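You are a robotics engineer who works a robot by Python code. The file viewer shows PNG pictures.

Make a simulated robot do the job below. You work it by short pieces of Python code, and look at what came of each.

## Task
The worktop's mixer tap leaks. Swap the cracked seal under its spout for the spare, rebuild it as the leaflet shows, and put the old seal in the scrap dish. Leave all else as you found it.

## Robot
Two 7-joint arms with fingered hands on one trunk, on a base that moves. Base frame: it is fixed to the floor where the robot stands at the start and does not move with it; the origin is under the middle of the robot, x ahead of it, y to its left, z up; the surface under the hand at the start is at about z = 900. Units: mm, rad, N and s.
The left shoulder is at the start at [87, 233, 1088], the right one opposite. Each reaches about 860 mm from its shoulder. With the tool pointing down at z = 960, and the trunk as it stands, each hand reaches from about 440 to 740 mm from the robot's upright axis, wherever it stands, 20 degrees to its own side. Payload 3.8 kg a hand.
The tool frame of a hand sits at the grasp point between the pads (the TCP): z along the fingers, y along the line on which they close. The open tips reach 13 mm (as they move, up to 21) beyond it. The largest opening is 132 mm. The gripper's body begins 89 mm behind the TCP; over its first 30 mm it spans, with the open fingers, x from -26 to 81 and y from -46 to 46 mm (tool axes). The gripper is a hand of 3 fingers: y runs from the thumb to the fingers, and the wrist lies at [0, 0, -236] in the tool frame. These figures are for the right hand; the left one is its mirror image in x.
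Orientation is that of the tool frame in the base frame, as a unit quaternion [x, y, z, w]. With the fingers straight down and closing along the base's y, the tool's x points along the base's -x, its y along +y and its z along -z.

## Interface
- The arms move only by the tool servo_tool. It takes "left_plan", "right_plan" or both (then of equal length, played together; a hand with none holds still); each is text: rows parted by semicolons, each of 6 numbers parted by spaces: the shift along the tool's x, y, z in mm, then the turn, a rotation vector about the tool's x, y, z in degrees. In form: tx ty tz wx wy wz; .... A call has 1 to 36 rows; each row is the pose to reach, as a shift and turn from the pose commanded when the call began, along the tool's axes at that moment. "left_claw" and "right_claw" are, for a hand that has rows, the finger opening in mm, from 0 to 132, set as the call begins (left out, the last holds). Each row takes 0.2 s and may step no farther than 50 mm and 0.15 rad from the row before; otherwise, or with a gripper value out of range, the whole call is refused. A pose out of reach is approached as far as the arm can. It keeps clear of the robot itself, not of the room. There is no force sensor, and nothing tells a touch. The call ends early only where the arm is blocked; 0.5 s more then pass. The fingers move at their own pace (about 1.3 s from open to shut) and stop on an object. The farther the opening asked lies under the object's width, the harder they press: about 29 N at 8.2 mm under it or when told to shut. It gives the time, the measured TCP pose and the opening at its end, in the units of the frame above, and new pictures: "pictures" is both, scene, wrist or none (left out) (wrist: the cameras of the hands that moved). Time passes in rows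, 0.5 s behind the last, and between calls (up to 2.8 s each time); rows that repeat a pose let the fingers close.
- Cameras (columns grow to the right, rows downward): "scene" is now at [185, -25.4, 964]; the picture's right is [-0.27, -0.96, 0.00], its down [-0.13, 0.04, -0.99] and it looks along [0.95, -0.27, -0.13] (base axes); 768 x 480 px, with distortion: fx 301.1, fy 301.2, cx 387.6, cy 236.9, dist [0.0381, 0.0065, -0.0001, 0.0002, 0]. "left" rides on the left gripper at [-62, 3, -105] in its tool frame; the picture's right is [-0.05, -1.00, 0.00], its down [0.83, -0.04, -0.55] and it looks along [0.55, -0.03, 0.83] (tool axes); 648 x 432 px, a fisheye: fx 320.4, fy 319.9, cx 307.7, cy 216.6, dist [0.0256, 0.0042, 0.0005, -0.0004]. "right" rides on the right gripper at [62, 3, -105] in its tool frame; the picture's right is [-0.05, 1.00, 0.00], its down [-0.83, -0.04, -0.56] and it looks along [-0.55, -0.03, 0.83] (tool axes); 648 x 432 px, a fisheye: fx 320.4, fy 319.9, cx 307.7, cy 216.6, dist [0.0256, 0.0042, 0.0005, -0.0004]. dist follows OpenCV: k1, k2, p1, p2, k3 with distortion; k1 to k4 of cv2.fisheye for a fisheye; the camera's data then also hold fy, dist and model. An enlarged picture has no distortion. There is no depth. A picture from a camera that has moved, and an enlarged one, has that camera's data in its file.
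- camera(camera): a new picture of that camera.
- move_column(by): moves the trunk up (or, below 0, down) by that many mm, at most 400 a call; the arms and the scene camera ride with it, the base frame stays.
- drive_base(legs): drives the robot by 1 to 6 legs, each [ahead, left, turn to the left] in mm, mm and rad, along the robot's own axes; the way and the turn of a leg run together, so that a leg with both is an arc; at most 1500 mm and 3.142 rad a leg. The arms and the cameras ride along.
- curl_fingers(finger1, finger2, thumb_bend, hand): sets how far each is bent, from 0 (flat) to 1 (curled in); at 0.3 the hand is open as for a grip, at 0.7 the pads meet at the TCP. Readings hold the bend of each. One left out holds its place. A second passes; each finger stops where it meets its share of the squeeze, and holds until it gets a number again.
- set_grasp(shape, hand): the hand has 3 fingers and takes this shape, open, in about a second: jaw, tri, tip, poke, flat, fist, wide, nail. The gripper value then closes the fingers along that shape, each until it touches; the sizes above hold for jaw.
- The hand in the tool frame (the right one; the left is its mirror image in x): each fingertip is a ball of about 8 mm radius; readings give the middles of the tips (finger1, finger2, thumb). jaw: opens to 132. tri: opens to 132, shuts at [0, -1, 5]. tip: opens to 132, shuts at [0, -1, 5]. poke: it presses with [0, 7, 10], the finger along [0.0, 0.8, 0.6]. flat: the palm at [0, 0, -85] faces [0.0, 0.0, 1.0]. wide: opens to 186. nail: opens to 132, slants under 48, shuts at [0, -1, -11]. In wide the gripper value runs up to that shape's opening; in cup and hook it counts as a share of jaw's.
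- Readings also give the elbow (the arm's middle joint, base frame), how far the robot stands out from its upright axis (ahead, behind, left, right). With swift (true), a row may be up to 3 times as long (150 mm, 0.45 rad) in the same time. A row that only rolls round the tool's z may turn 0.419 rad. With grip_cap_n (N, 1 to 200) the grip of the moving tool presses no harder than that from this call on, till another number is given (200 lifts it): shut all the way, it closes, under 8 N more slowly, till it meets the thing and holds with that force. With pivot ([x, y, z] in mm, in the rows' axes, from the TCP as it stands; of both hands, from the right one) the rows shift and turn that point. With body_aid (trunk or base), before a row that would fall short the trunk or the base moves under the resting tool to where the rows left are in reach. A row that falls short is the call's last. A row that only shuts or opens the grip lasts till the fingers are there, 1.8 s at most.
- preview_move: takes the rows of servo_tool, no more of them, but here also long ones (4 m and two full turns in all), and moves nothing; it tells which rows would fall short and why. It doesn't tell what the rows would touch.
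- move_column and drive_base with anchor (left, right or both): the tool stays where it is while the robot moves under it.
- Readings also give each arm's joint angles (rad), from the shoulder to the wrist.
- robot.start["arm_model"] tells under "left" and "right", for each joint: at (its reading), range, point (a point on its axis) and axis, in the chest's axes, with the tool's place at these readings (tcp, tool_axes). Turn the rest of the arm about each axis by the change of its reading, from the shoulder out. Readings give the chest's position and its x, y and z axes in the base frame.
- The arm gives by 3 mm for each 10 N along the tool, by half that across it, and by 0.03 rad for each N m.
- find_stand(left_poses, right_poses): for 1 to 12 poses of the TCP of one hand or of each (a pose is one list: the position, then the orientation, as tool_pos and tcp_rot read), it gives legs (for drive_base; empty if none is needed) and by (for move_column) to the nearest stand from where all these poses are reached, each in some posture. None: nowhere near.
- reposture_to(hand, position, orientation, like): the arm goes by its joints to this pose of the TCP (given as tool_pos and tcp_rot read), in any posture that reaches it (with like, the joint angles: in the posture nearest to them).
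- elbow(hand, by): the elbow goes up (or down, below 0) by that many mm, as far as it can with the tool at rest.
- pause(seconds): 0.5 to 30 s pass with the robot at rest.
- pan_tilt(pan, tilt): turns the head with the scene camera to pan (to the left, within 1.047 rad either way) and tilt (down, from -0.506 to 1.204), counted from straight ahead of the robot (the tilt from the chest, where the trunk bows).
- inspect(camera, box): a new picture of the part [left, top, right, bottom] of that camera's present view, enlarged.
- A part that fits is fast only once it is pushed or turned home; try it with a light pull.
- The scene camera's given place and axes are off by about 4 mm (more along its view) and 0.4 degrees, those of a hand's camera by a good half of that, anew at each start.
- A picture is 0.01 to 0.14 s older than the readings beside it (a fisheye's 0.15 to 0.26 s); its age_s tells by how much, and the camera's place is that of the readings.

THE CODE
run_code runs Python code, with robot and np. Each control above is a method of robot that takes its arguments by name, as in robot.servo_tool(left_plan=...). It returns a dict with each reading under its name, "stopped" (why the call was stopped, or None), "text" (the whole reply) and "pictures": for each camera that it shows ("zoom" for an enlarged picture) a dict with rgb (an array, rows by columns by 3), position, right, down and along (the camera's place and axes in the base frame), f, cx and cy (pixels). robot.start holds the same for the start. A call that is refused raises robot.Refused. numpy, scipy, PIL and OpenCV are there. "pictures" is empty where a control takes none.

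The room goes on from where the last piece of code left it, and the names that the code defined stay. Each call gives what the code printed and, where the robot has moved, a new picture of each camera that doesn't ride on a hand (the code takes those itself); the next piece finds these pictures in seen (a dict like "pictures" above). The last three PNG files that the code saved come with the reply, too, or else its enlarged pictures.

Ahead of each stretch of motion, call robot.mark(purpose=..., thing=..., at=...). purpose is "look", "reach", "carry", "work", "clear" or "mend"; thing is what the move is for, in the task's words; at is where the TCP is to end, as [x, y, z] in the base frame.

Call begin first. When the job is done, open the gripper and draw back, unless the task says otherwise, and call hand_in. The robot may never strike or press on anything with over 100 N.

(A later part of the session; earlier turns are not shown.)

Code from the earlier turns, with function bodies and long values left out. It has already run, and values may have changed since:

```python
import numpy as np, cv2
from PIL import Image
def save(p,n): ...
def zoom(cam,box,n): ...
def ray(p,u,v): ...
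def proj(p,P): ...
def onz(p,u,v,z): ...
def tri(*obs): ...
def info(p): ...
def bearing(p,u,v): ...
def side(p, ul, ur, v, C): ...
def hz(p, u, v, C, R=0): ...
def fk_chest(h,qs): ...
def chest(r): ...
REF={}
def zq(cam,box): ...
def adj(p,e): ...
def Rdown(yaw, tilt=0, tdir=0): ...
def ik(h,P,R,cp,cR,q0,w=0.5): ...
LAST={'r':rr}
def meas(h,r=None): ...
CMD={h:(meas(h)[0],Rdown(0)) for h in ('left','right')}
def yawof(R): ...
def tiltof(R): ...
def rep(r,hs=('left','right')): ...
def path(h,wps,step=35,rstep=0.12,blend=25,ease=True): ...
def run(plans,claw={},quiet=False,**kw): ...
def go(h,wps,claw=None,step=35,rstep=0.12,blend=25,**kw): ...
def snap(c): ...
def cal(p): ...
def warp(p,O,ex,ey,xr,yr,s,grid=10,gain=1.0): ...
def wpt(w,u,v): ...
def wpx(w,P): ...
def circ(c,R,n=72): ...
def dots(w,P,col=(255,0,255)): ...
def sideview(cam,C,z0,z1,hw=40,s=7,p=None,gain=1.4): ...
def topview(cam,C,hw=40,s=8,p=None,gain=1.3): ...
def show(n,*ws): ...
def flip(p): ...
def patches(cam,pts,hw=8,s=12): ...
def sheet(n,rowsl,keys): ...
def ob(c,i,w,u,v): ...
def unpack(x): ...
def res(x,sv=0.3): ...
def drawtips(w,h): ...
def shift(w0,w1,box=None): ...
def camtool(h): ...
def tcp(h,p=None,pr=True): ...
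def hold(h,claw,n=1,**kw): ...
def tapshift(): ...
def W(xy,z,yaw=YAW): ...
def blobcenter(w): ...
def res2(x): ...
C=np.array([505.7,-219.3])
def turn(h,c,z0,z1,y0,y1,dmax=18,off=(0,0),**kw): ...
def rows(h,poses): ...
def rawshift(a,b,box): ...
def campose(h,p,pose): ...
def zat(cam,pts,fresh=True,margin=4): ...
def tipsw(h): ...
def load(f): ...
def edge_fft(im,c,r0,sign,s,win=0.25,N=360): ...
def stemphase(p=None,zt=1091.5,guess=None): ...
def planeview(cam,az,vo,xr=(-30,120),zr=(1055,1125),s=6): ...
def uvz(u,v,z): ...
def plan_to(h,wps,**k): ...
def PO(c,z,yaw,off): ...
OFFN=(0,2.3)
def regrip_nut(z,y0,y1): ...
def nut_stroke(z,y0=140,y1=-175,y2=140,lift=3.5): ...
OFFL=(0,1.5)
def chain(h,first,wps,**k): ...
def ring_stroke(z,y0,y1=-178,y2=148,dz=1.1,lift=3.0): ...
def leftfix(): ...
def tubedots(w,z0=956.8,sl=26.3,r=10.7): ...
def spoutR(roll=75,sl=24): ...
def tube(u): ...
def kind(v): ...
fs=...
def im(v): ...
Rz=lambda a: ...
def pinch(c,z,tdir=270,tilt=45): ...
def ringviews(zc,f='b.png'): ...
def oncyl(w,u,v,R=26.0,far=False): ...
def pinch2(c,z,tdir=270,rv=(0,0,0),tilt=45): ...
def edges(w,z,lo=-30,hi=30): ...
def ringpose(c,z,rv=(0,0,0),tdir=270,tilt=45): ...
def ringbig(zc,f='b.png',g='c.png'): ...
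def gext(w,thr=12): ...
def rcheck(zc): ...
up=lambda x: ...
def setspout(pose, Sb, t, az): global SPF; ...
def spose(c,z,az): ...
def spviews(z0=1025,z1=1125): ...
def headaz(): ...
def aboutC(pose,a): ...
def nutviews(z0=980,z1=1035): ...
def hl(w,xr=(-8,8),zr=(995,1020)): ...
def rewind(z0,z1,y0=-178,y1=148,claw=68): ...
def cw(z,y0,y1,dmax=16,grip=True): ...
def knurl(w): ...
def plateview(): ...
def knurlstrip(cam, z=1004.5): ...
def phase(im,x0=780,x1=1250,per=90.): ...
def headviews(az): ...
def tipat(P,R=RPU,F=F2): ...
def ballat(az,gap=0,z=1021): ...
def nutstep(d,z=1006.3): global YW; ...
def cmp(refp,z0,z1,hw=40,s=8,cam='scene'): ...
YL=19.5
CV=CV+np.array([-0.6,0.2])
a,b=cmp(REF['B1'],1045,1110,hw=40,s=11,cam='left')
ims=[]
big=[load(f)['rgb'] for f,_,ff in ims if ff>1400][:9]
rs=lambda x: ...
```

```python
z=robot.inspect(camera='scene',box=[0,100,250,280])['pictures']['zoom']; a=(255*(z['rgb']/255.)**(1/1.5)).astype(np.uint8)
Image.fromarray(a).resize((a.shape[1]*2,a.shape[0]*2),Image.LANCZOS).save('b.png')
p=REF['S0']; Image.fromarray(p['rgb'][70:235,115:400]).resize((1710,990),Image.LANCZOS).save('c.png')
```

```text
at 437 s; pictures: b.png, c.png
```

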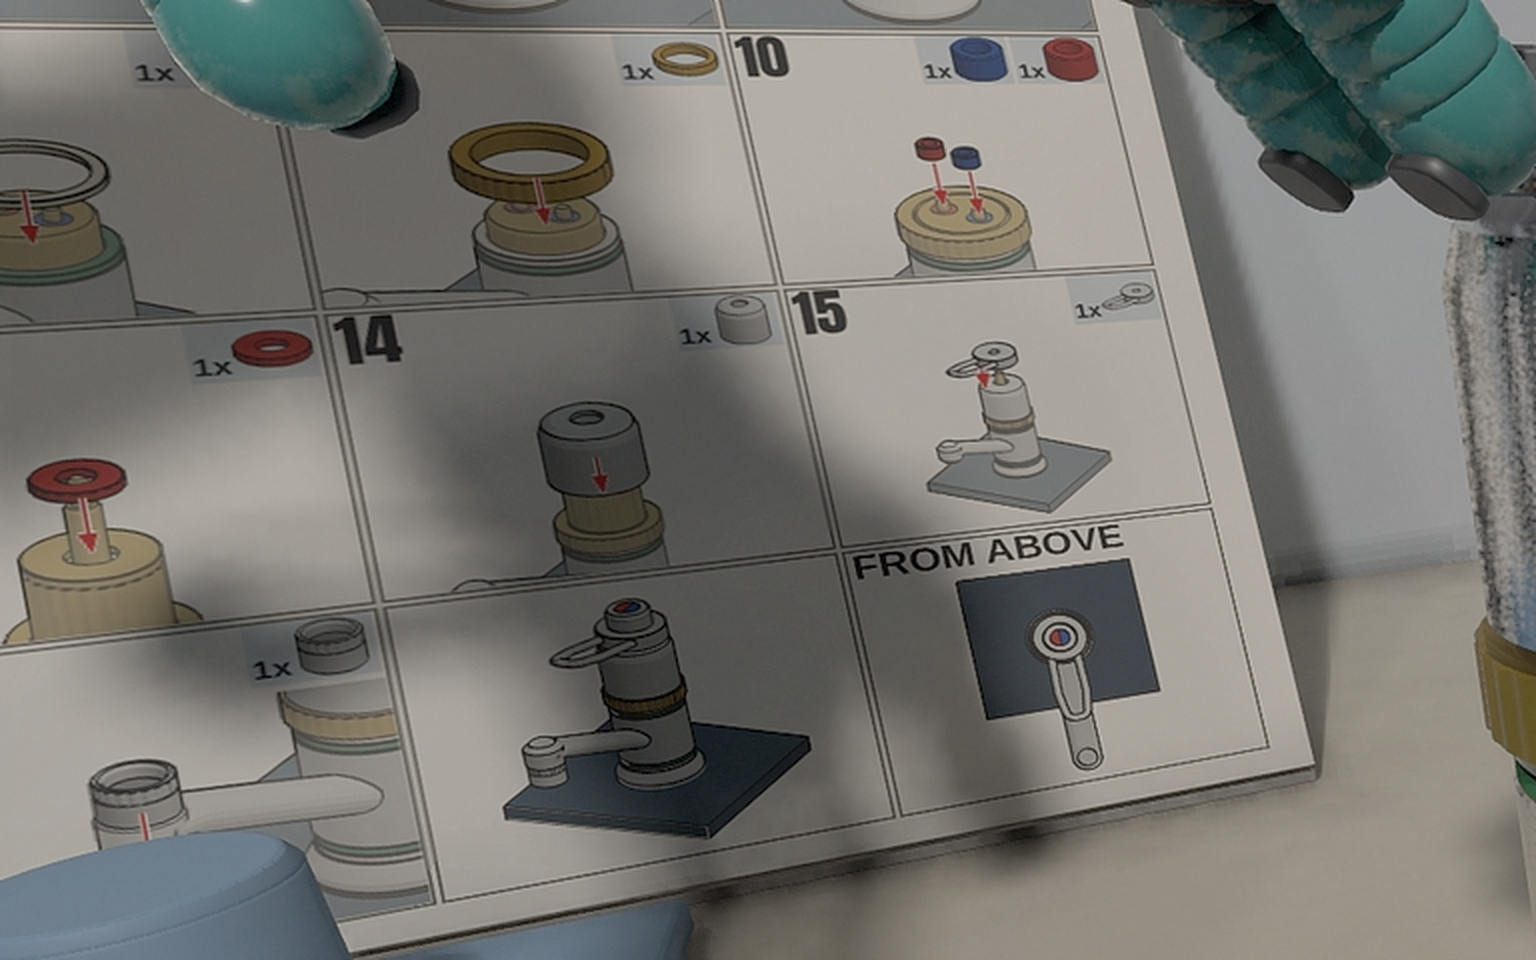

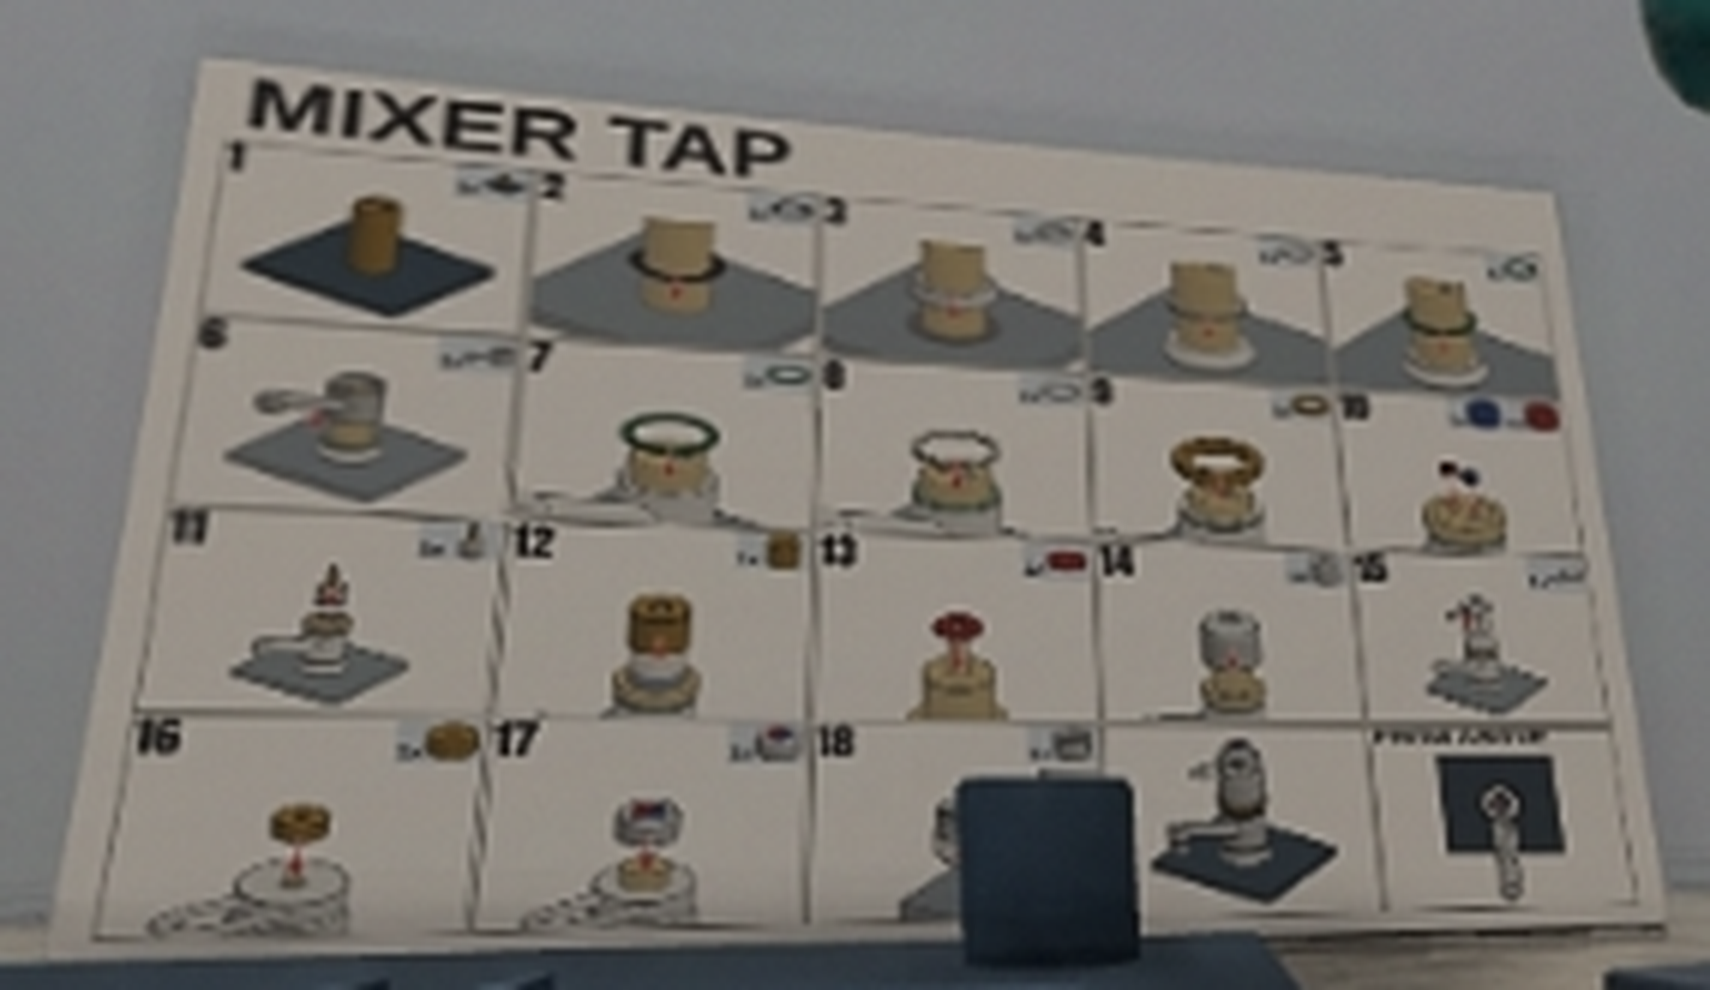

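```python
L_=['005_zoom','006_zoom','007_zoom','008_zoom','009_zoom','010_zoom','011_zoom','012_zoom','013_zoom']
rs=lambda x: np.array(Image.fromarray((255*(x/255.)**(1/1.3)).astype(np.uint8)).resize((660,412),Image.LANCZOS))
big=[rs(load(f)['rgb']) for f in L_]
Image.fromarray(np.vstack([np.hstack(big[i:i+3]) for i in range(0,9,3)])).save('b.png')
```

```text
at 437 s; pictures: b.png
```

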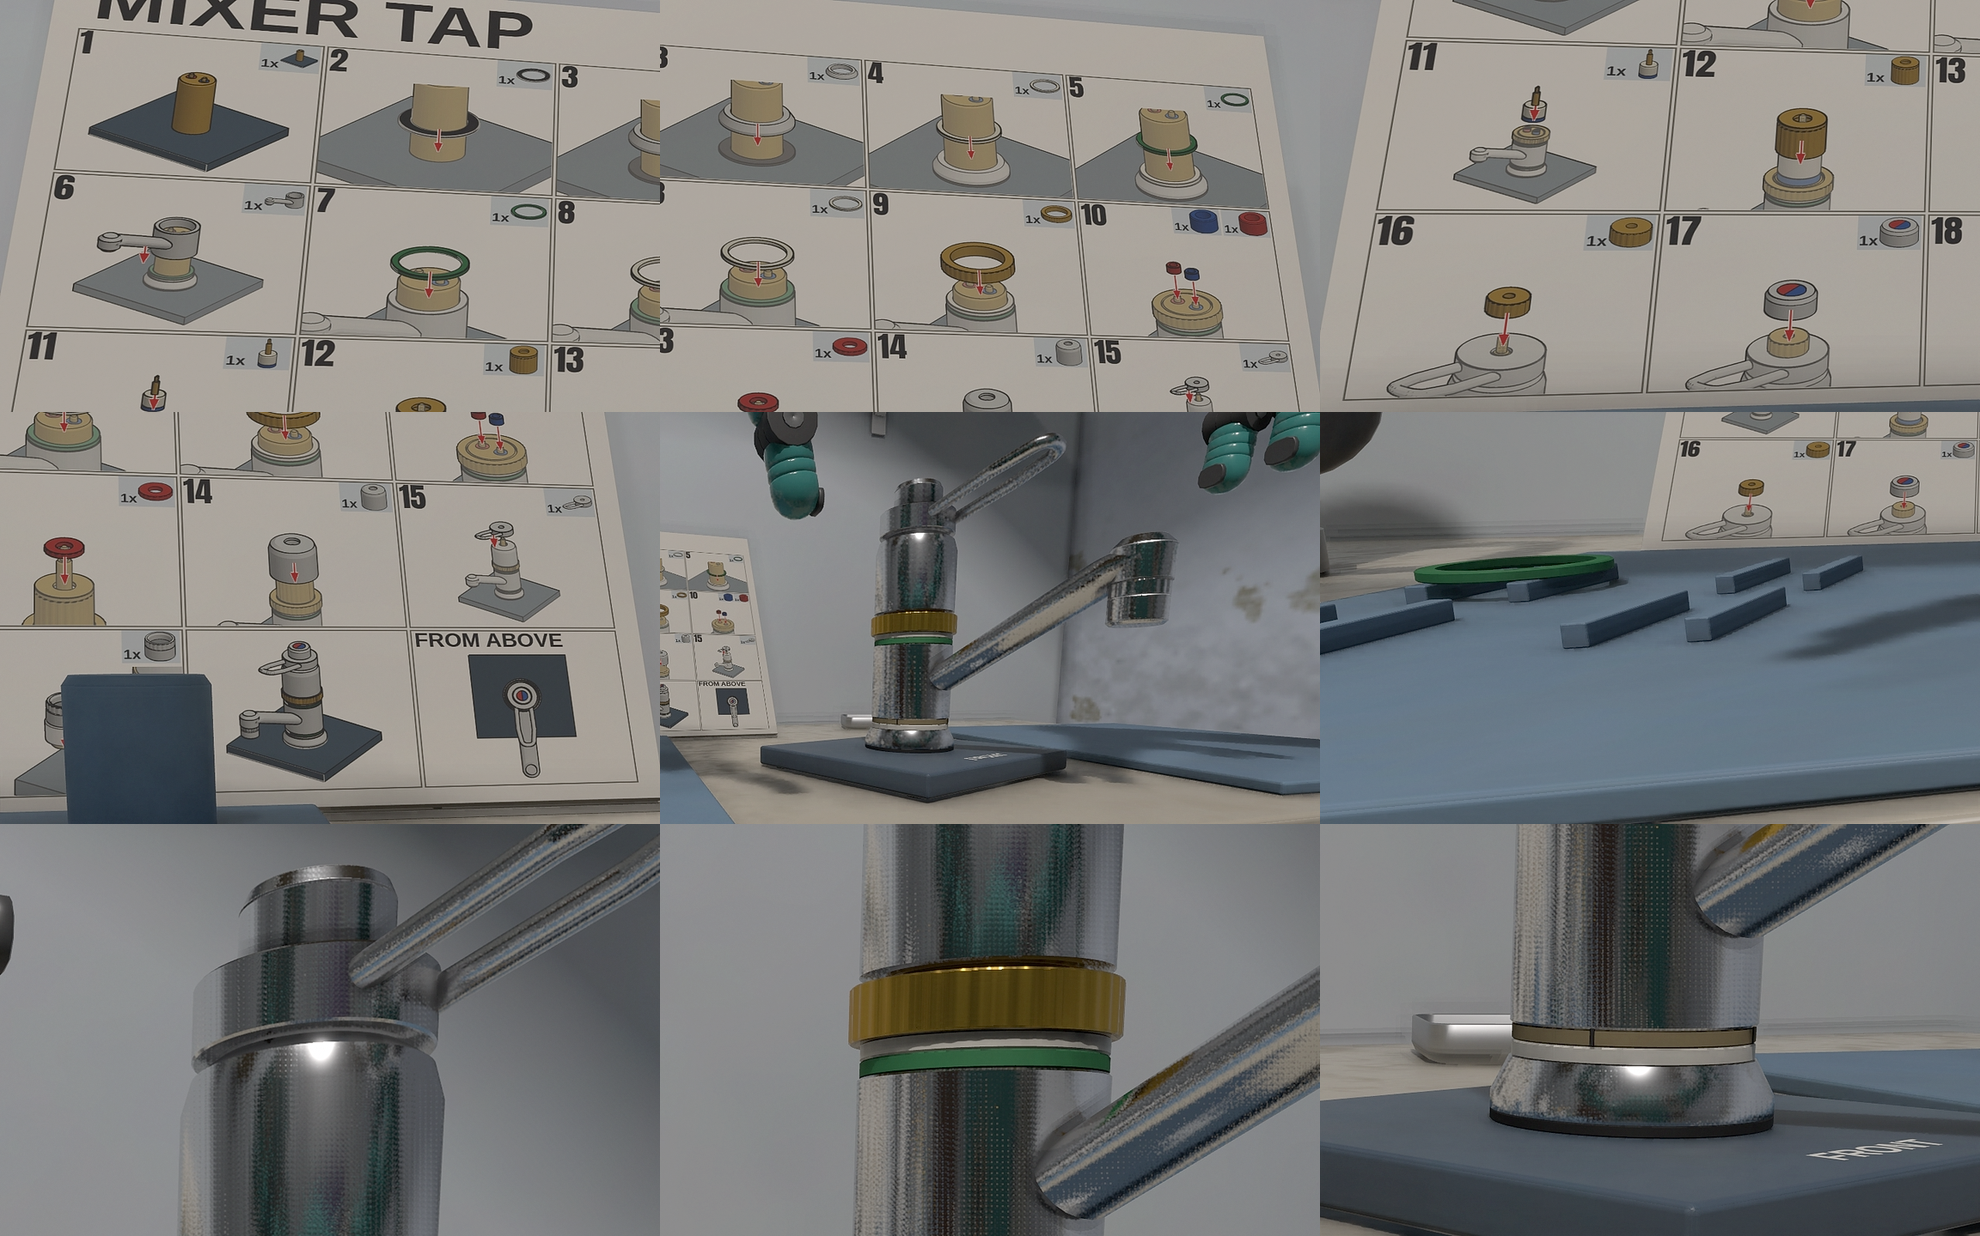

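```python
NT=np.array([412.5,-518.]); YN=80
c0=CMD['right']
wps=[PO(CV,1100,YL,OFFL),PO(C+[0,-6],1130,YL+4,OFFL),PO((465,-380),1095,48,OFFN),PO(NT,985,YN-3,OFFN),PO(NT,942,YN,OFFN)]
ps,t=plan_to('right',wps,step=32,rstep=0.13,blend=16); print(len(ps),t[:80]); print([(p-np.r_[C,0]).round(0).tolist() for p,R in ps[:8]])
robot.mark(purpose='reach',thing='lever nut',at=list(map(float,PO(NT,922.5,YN,OFFN)[0])))
r=run({'right':ps[:4]},quiet=True) if False else None
r=run({'right':ps},{'right':62})
w=topview('right',np.r_[NT,921.5],hw=35,s=12,gain=1.5); dots(w,circ(np.r_[NT,921.5],12.2)); dots(w,circ(np.r_[NT,921.5],3.25,16))
ws=sideview('scene',NT,895,965,hw=55,s=8,gain=1.5); show('b.png',w,ws)
```

```text
16 every row is in reach
right fingertips at the last pose, as now bent (base frame
[[-1.0, -2.0, 1091.0], [-0.0, -7.0, 1120.0], [-5.0, -28.0, 1125.0], [-12.0, -56.0, 1119.0], [-19.0, -85.0, 1112.0], [-27.0, -114.0, 1106.0], [-34.0, -142.0, 1099.0], [-42.0, -169.0, 1089.0]]
t=440.2 stopped=None chest=[93.3, -100.8, 1183.9]
 right p=[413.2, -518.9, 940.7] d=[-1.6, -0.5, -1.3] yaw=79.9 lean=[0.005, -0.003] open=61.6 tips=[[12.3, 38.5, 5.1], [-11.9, 39.2, 5.3], [-0.7, -38.7, 3.7]] q=[0.98, 1.89, -1.09, 2.2, 1.7, -1.21, -2.37]
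at 440 s; pictures: scene, b.png
```

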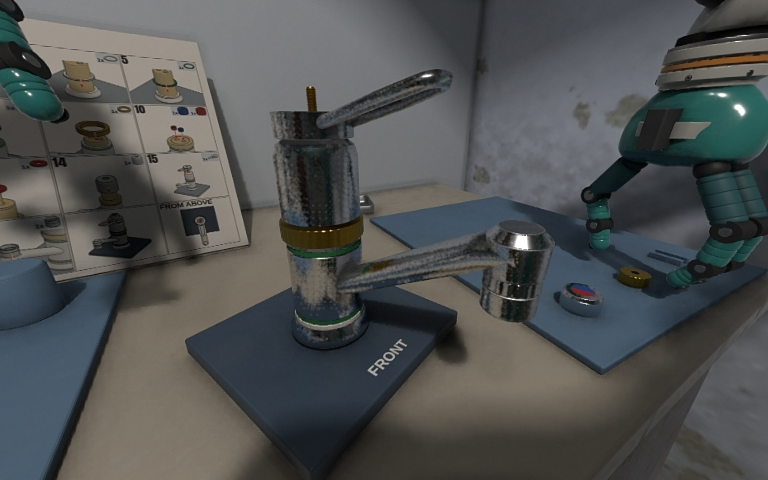

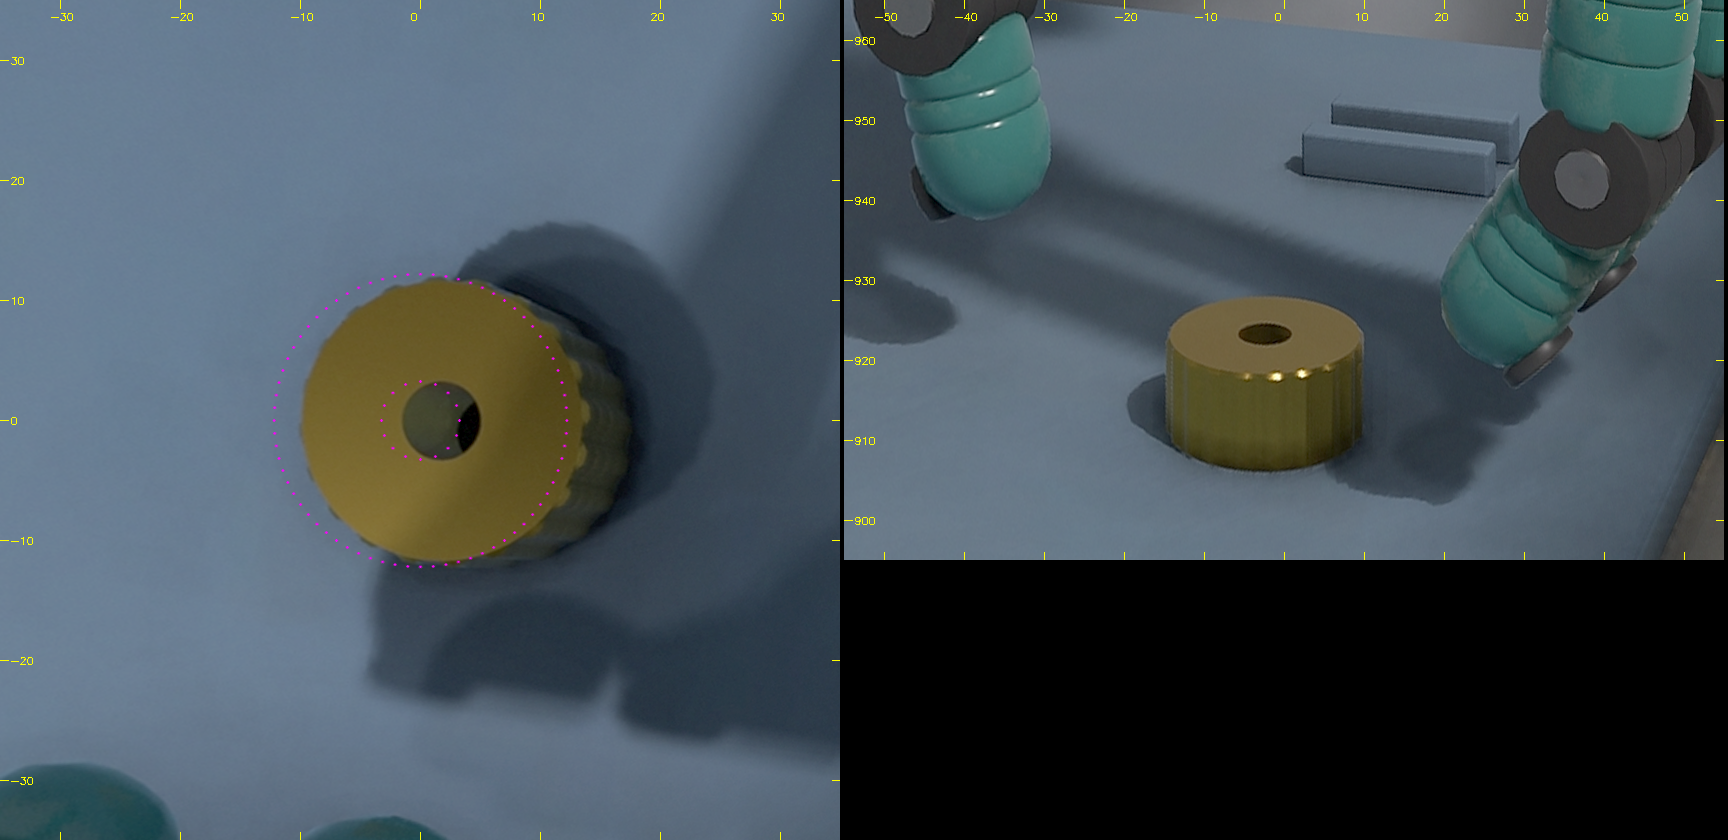

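```python
NT=NT+np.array([0.3,-0.3])
r=run({'right':[PO(NT,z,YN,OFFN) for z in (940,935,929,925,923)]},{'right':34})
ws=sideview('scene',NT,895,950,hw=45,s=11,gain=1.5); w=topview('right',np.r_[NT,921.5],hw=35,s=12,gain=1.5); dots(w,circ(np.r_[NT,921.5],3.25,16)); show('b.png',w,ws)
```

```text
t=441.6 stopped=None chest=[93.4, -100.8, 1183.9]
 right p=[414.9, -520.1, 922.3] d=[-0.2, -1.4, -0.7] yaw=79.9 lean=[0.003, -0.003] open=33.4 tips=[[11.4, 25.3, 5.4], [-12.0, 25.0, 5.1], [-0.1, -25.5, 3.9]] q=[0.95, 1.86, -1.1, 2.19, 1.65, -1.17, -2.36]
at 442 s; pictures: scene, b.png
```

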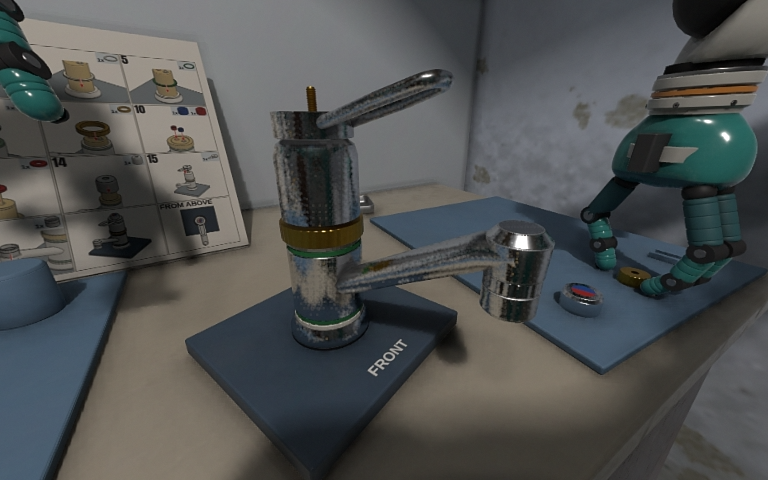

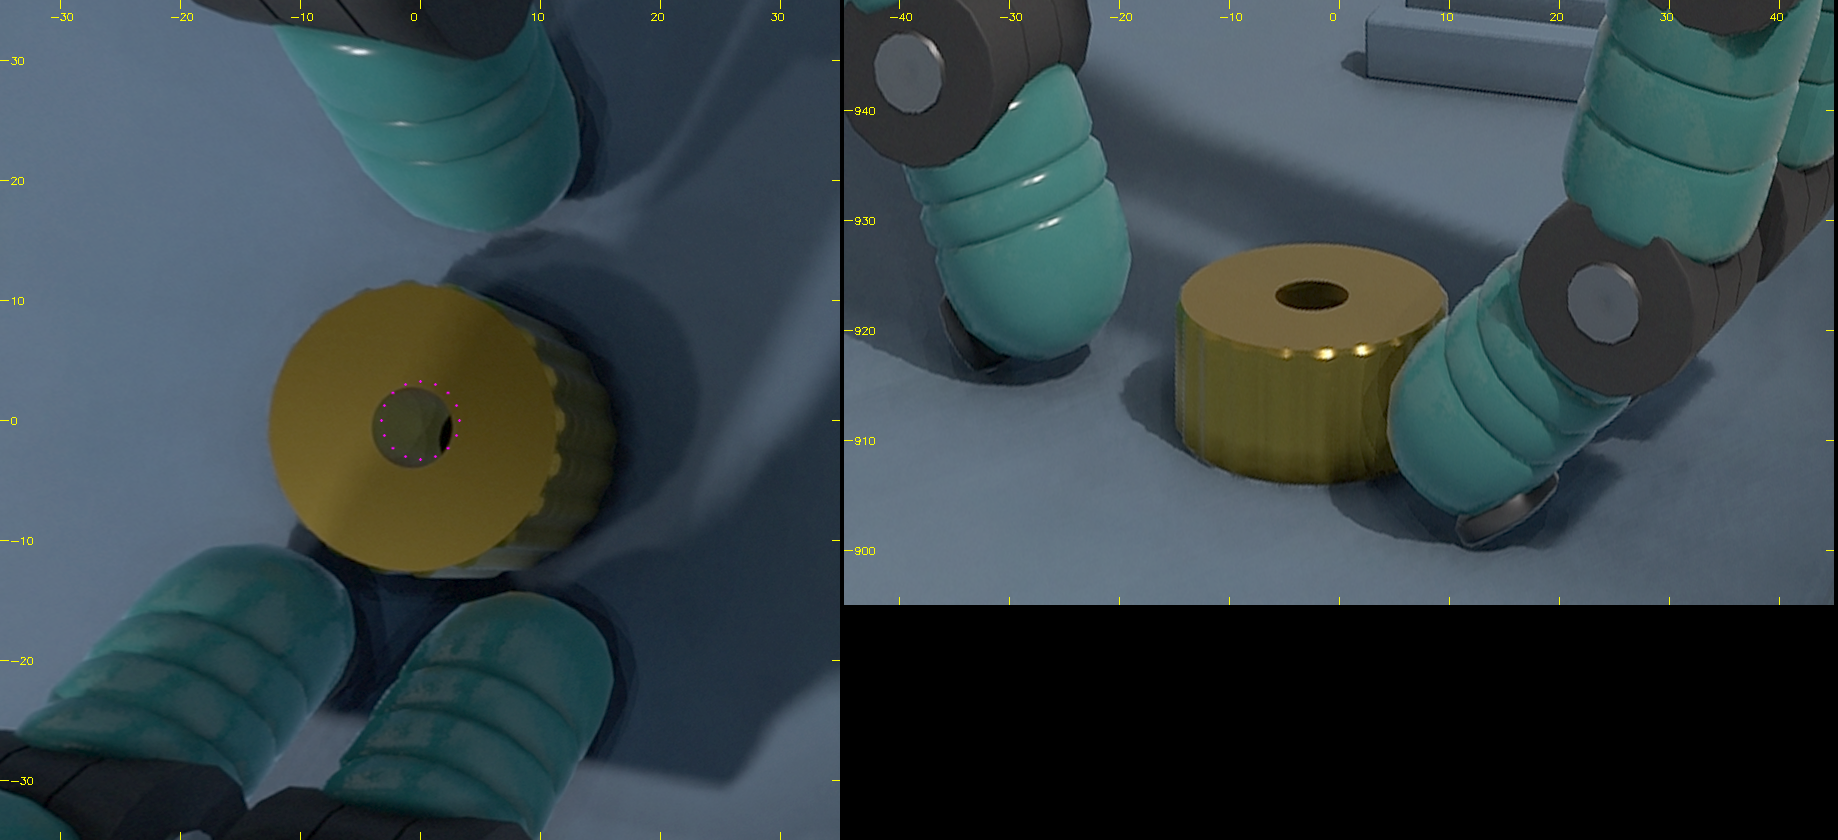

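```python
import inspect as _i
p=snap('right'); Image.fromarray(p['rgb']).save('a.png'); tcp('right',p)
w=topview('right',[*NT,921],hw=35,s=10); show('b.png',w)
print(LAST['r']['text'])
```

```text
  true right [417.47, -519.49, 922.34] d [2.41, -0.79, -0.66] yaw 79.87 lean [0.0064, -0.0042]
t: 441.6
left_tool_pos: [546.0, -70.9, 1080.7]
left_tcp_rot: [-0.551, 0.816, -0.099, -0.146]
left_opening: 59.7
left_shape: jaw
left_bend: [0.52, 0.52, 0.52]
left_fingertips: [[-11.7, 37.5, 4.3], [11.7, 38.6, 4.9], [0.2, -39.0, 3.1]]
left_joint angles: [1.674, 0.846, -1.124, 1.621, -1.176, 1.492, 0.782]
left_elbow: [432.3, 260.9, 1250.4]
right_tool_pos: [414.9, -520.1, 922.3]
right_tcp_rot: [-0.642, 0.767, -0.002, 0.0]
right_opening: 33.4
right_shape: jaw
right_bend: [0.6, 0.6, 0.6]
right_fingertips: [[11.4, 25.3, 5.4], [-12.0, 25.0, 5.1], [-0.1, -25.5, 3.9]]
right_joint angles: [0.948, 1.862, -1.105, 2.19, 1.651, -1.173, -2.36]
right_elbow: [173.2, -649.6, 1269.4]
right joints allow a turn about the tool's z of: [5.236, -0.524]
trunk travel left (down, up): [-482.0, 0.0]
robot x, y, heading: [110.8, -99.0, -0.003]
stands out: [518.0, 280.0, 429.0, 626.0]
chest position: [93.4, -100.8, 1183.9]
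chest axes: [[0.9926, -0.0014, -0.1211], [0.0014, 1.0, 0.0], [0.1211, -0.0002, 0.9926]]
head pan, tilt: [-0.55, 0.38]
at 442 s; pictures: a.png, b.png
```

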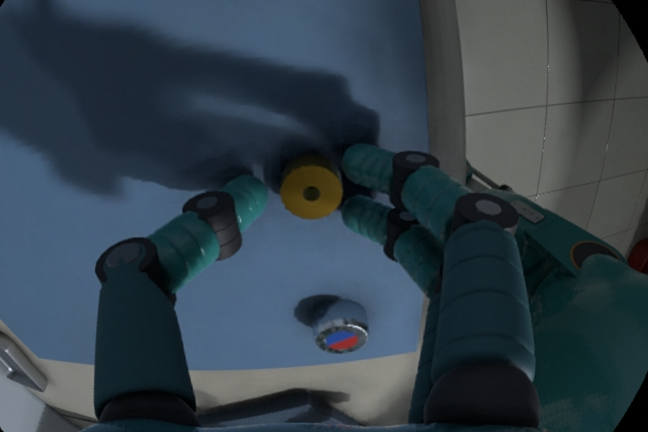

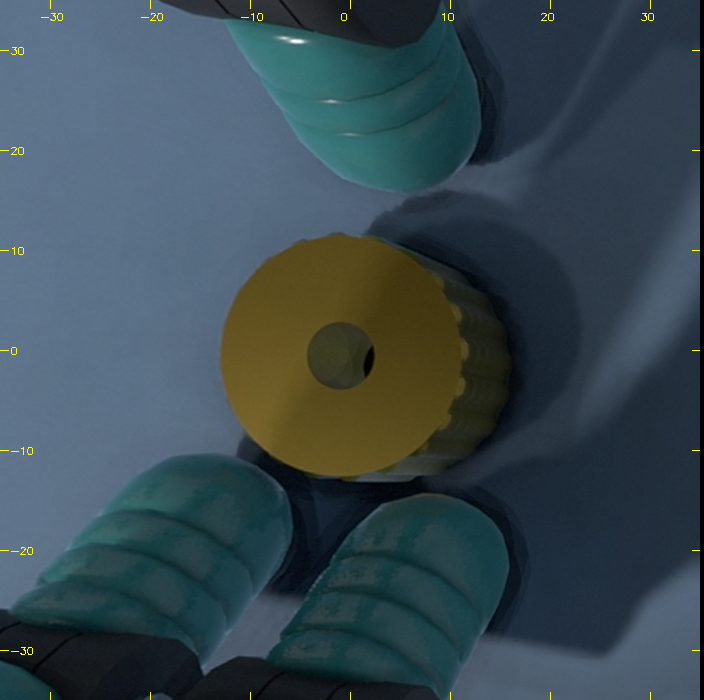

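```python
robot.mark(purpose='reach',thing='lever nut',at=CMD['right'][0].round(0).tolist())
hold('right',8,n=4)
p=snap('right'); Image.fromarray(p['rgb']).save('a.png'); tcp('right',p)
w=topview('right',[*NT,921.5],hw=35,s=10); show('b.png',w)
```

```text
t=442.9 stopped=None chest=[93.4, -100.8, 1183.9]
 right p=[414.9, -520.1, 922.2] d=[-0.2, -1.4, -0.8] yaw=79.9 lean=[0.003, -0.003] open=18.3 tips=[[11.8, 17.0, 4.5], [-12.4, 15.8, 4.1], [0.5, -14.2, 3.5]] q=[0.95, 1.86, -1.1, 2.19, 1.65, -1.17, -2.36]
  true right [417.49, -519.61, 922.23] d [2.42, -0.91, -0.77] yaw 79.88 lean [0.0066, -0.0044]
at 443 s; pictures: scene, a.png, b.png
```

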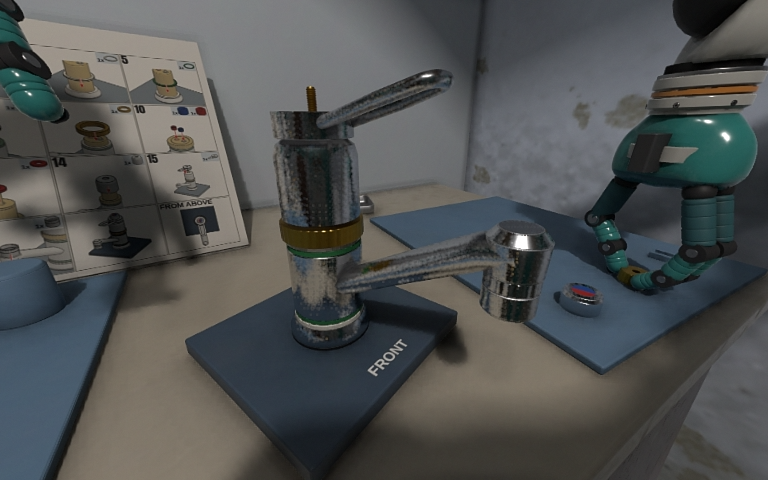

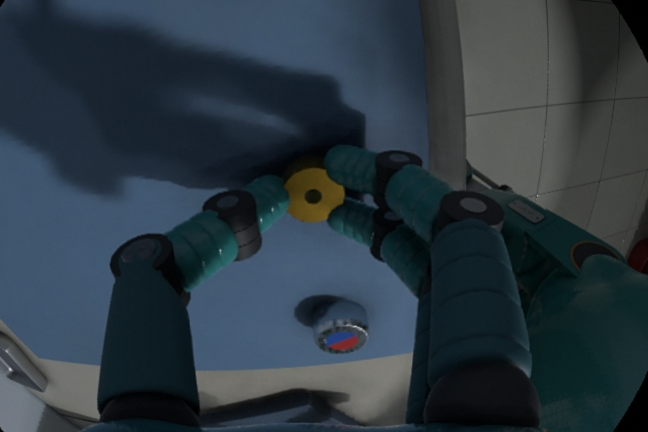

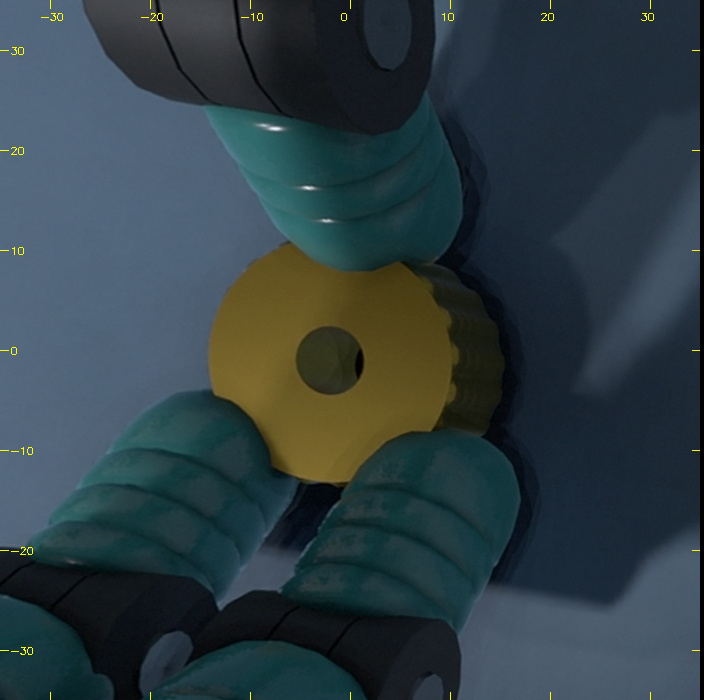

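```python
print(REF['nut'].keys() if isinstance(REF['nut'],dict) else type(REF['nut']))
wps=[PO(NT,965,80,OFFN),PO((440,-440),1075,98,OFFN),PO((490,-290),1135,130,OFFN),PO(C,1130,140,OFFN),PO(C,1112,140,OFFN)]
ps,txt=plan_to('right',wps,step=35,rstep=0.12,blend=25); print(len(ps),txt)
```

```text
<class 'list'>
14 every row is in reach
right fingertips at the last pose, as now bent (base frame): [[506.0, -238.0, 1108.0], [488.0, -223.0, 1108.0], [516.0, -207.0, 1109.0]]
at 443 s; pictures: scene
```

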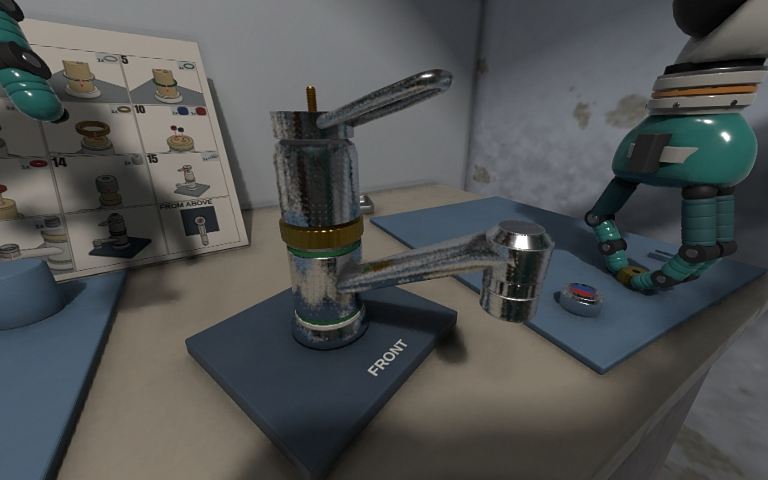

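```python
wps=[PO(NT,965,80,OFFN),PO((440,-440),1075,98,OFFN),PO((490,-290),1135,130,OFFN),PO(C,1130,140,OFFN),PO(C,1111,140,OFFN)]
robot.mark(purpose='carry',thing='lever nut',at=PO(C,1101,140,OFFN)[0].round(0).tolist())
go('right',wps,step=32,rstep=0.12,blend=25)
w1=sideview('scene',C,1065,1125,hw=30,s=14,gain=1.5); w2=sideview('left',C,1065,1125,hw=30,s=14,gain=1.5); show('b.png',w1,w2)
p=snap('right'); Image.fromarray(p['rgb']).save('a.png'); tcp('right',p)
w=topview('right',[*C,1110.5],hw=25,s=14); show('c.png',w)
```

```text
t=446.6 stopped=None chest=[93.5, -100.9, 1183.8]
 right p=[508.9, -219.7, 1109.4] d=[1.7, -2.2, -1.6] yaw=139.8 lean=[-0.001, -0.002] open=17.5 tips=[[12.5, 14.7, 3.4], [-12.0, 15.5, 4.3], [-0.1, -15.4, 2.8]] q=[1.72, 0.96, -1.04, 1.86, 1.85, -1.8, -2.68]
  true right [509.81, -218.83, 1110.59] d [2.63, -1.29, -0.41] yaw 139.80 lean [-0.0004, -0.0006]
at 447 s; pictures: scene, b.png, a.png, c.png
```

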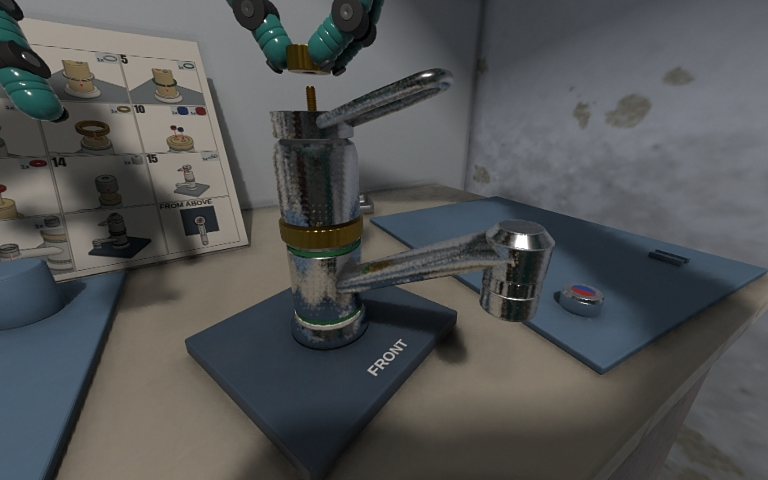

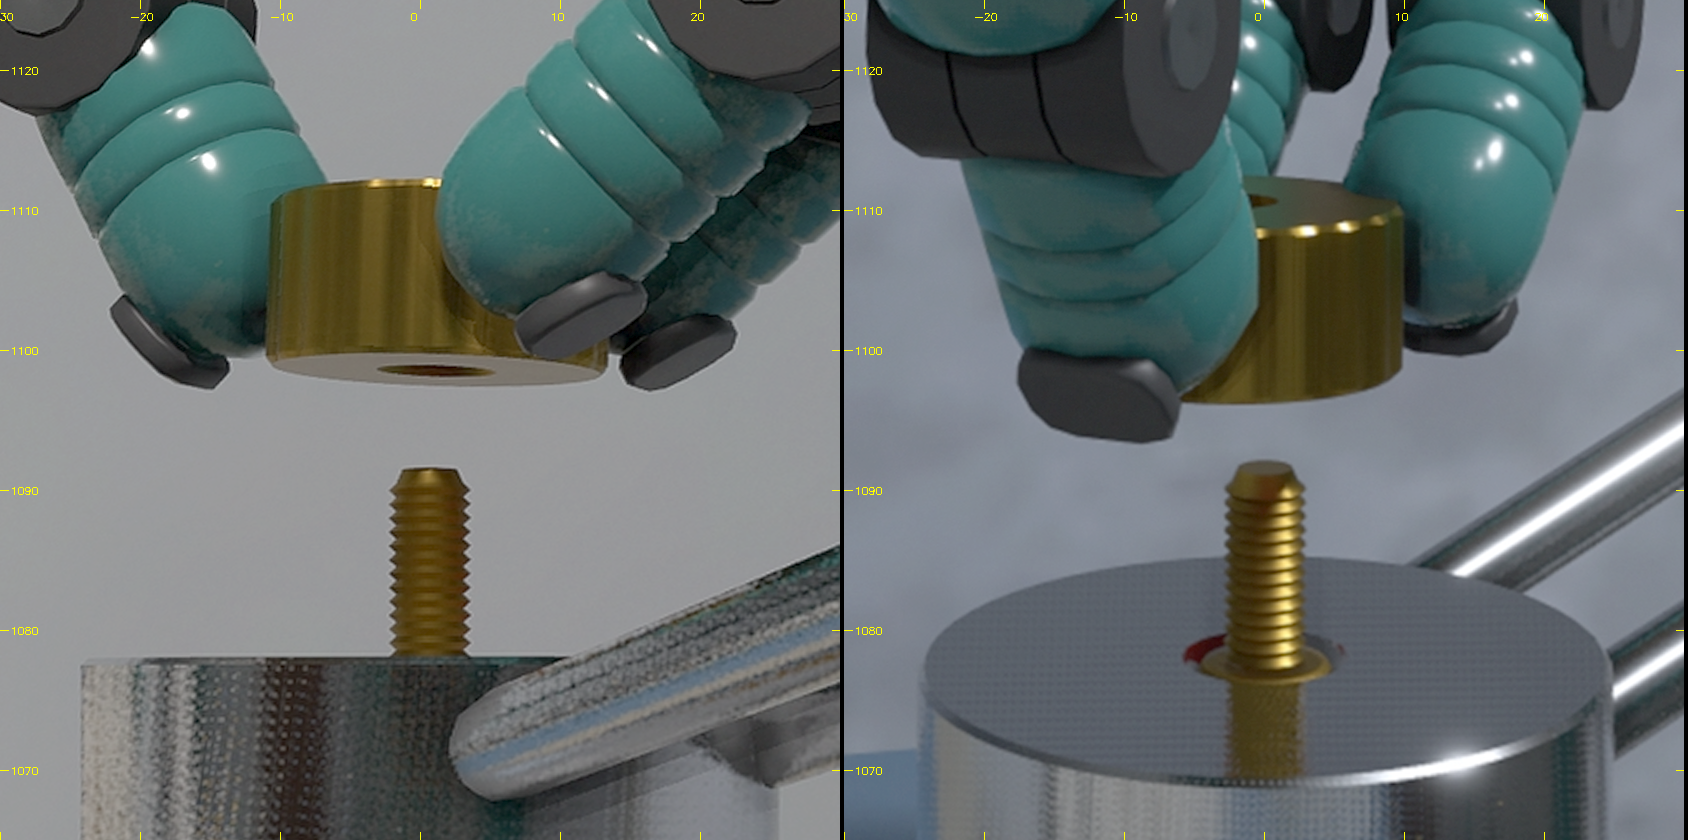

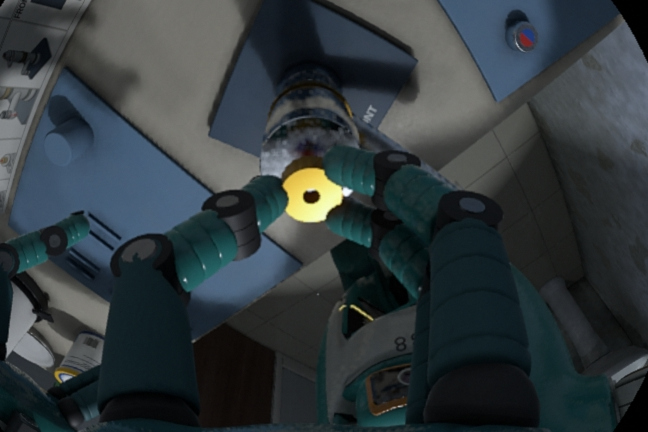

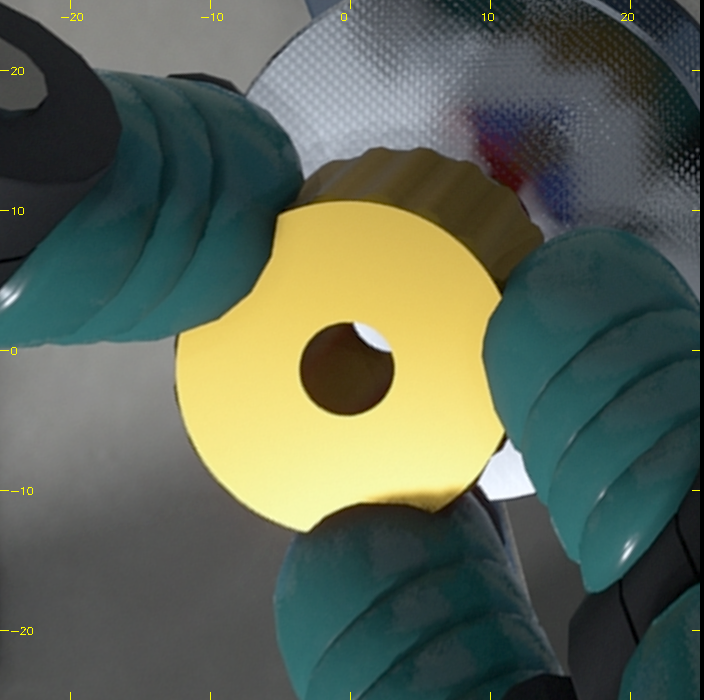

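```python
P0,R0=CMD['right']
Nb=np.r_[C+[2.1,-1.18],1098.7]          # nut bottom centre now
loc=R0.T@(Nb-P0); print(loc)
RT=Rdown(140,2.3,250)
def nutpose(zb,R=RT,c=C): return (np.r_[c,zb]-R@loc,R)
ps=[nutpose(1096.5),nutpose(1094.5),nutpose(1092.5),nutpose(1090),nutpose(1087)]
run({'right':ps})
w1=sideview('scene',C,1065,1125,hw=30,s=14,gain=1.5); w2=sideview('left',C,1065,1125,hw=30,s=14,gain=1.5); show('b.png',w1,w2)
p=snap('right'); tcp('right',p)
w=topview('right',[*C,1099.5],hw=25,s=14); show('c.png',w)
```

```text
[ 2.3672  1.8541 12.3   ]
t=447.8 stopped=None chest=[93.6, -100.9, 1183.7]
 right p=[504.5, -215.6, 1099.4] d=[-0.7, 0.3, 0.2] yaw=140.4 lean=[-0.011, -0.036] open=17.5 tips=[[12.5, 14.7, 3.4], [-12.0, 15.5, 4.3], [-0.1, -15.4, 2.8]] q=[1.71, 0.93, -1.06, 1.87, 1.84, -1.81, -2.67]
  true right [505.82, -215.05, 1099.4] d [0.57, 0.85, 0.21] yaw 140.24 lean [-0.0085, -0.0344]
at 448 s; pictures: scene, b.png, c.png
```

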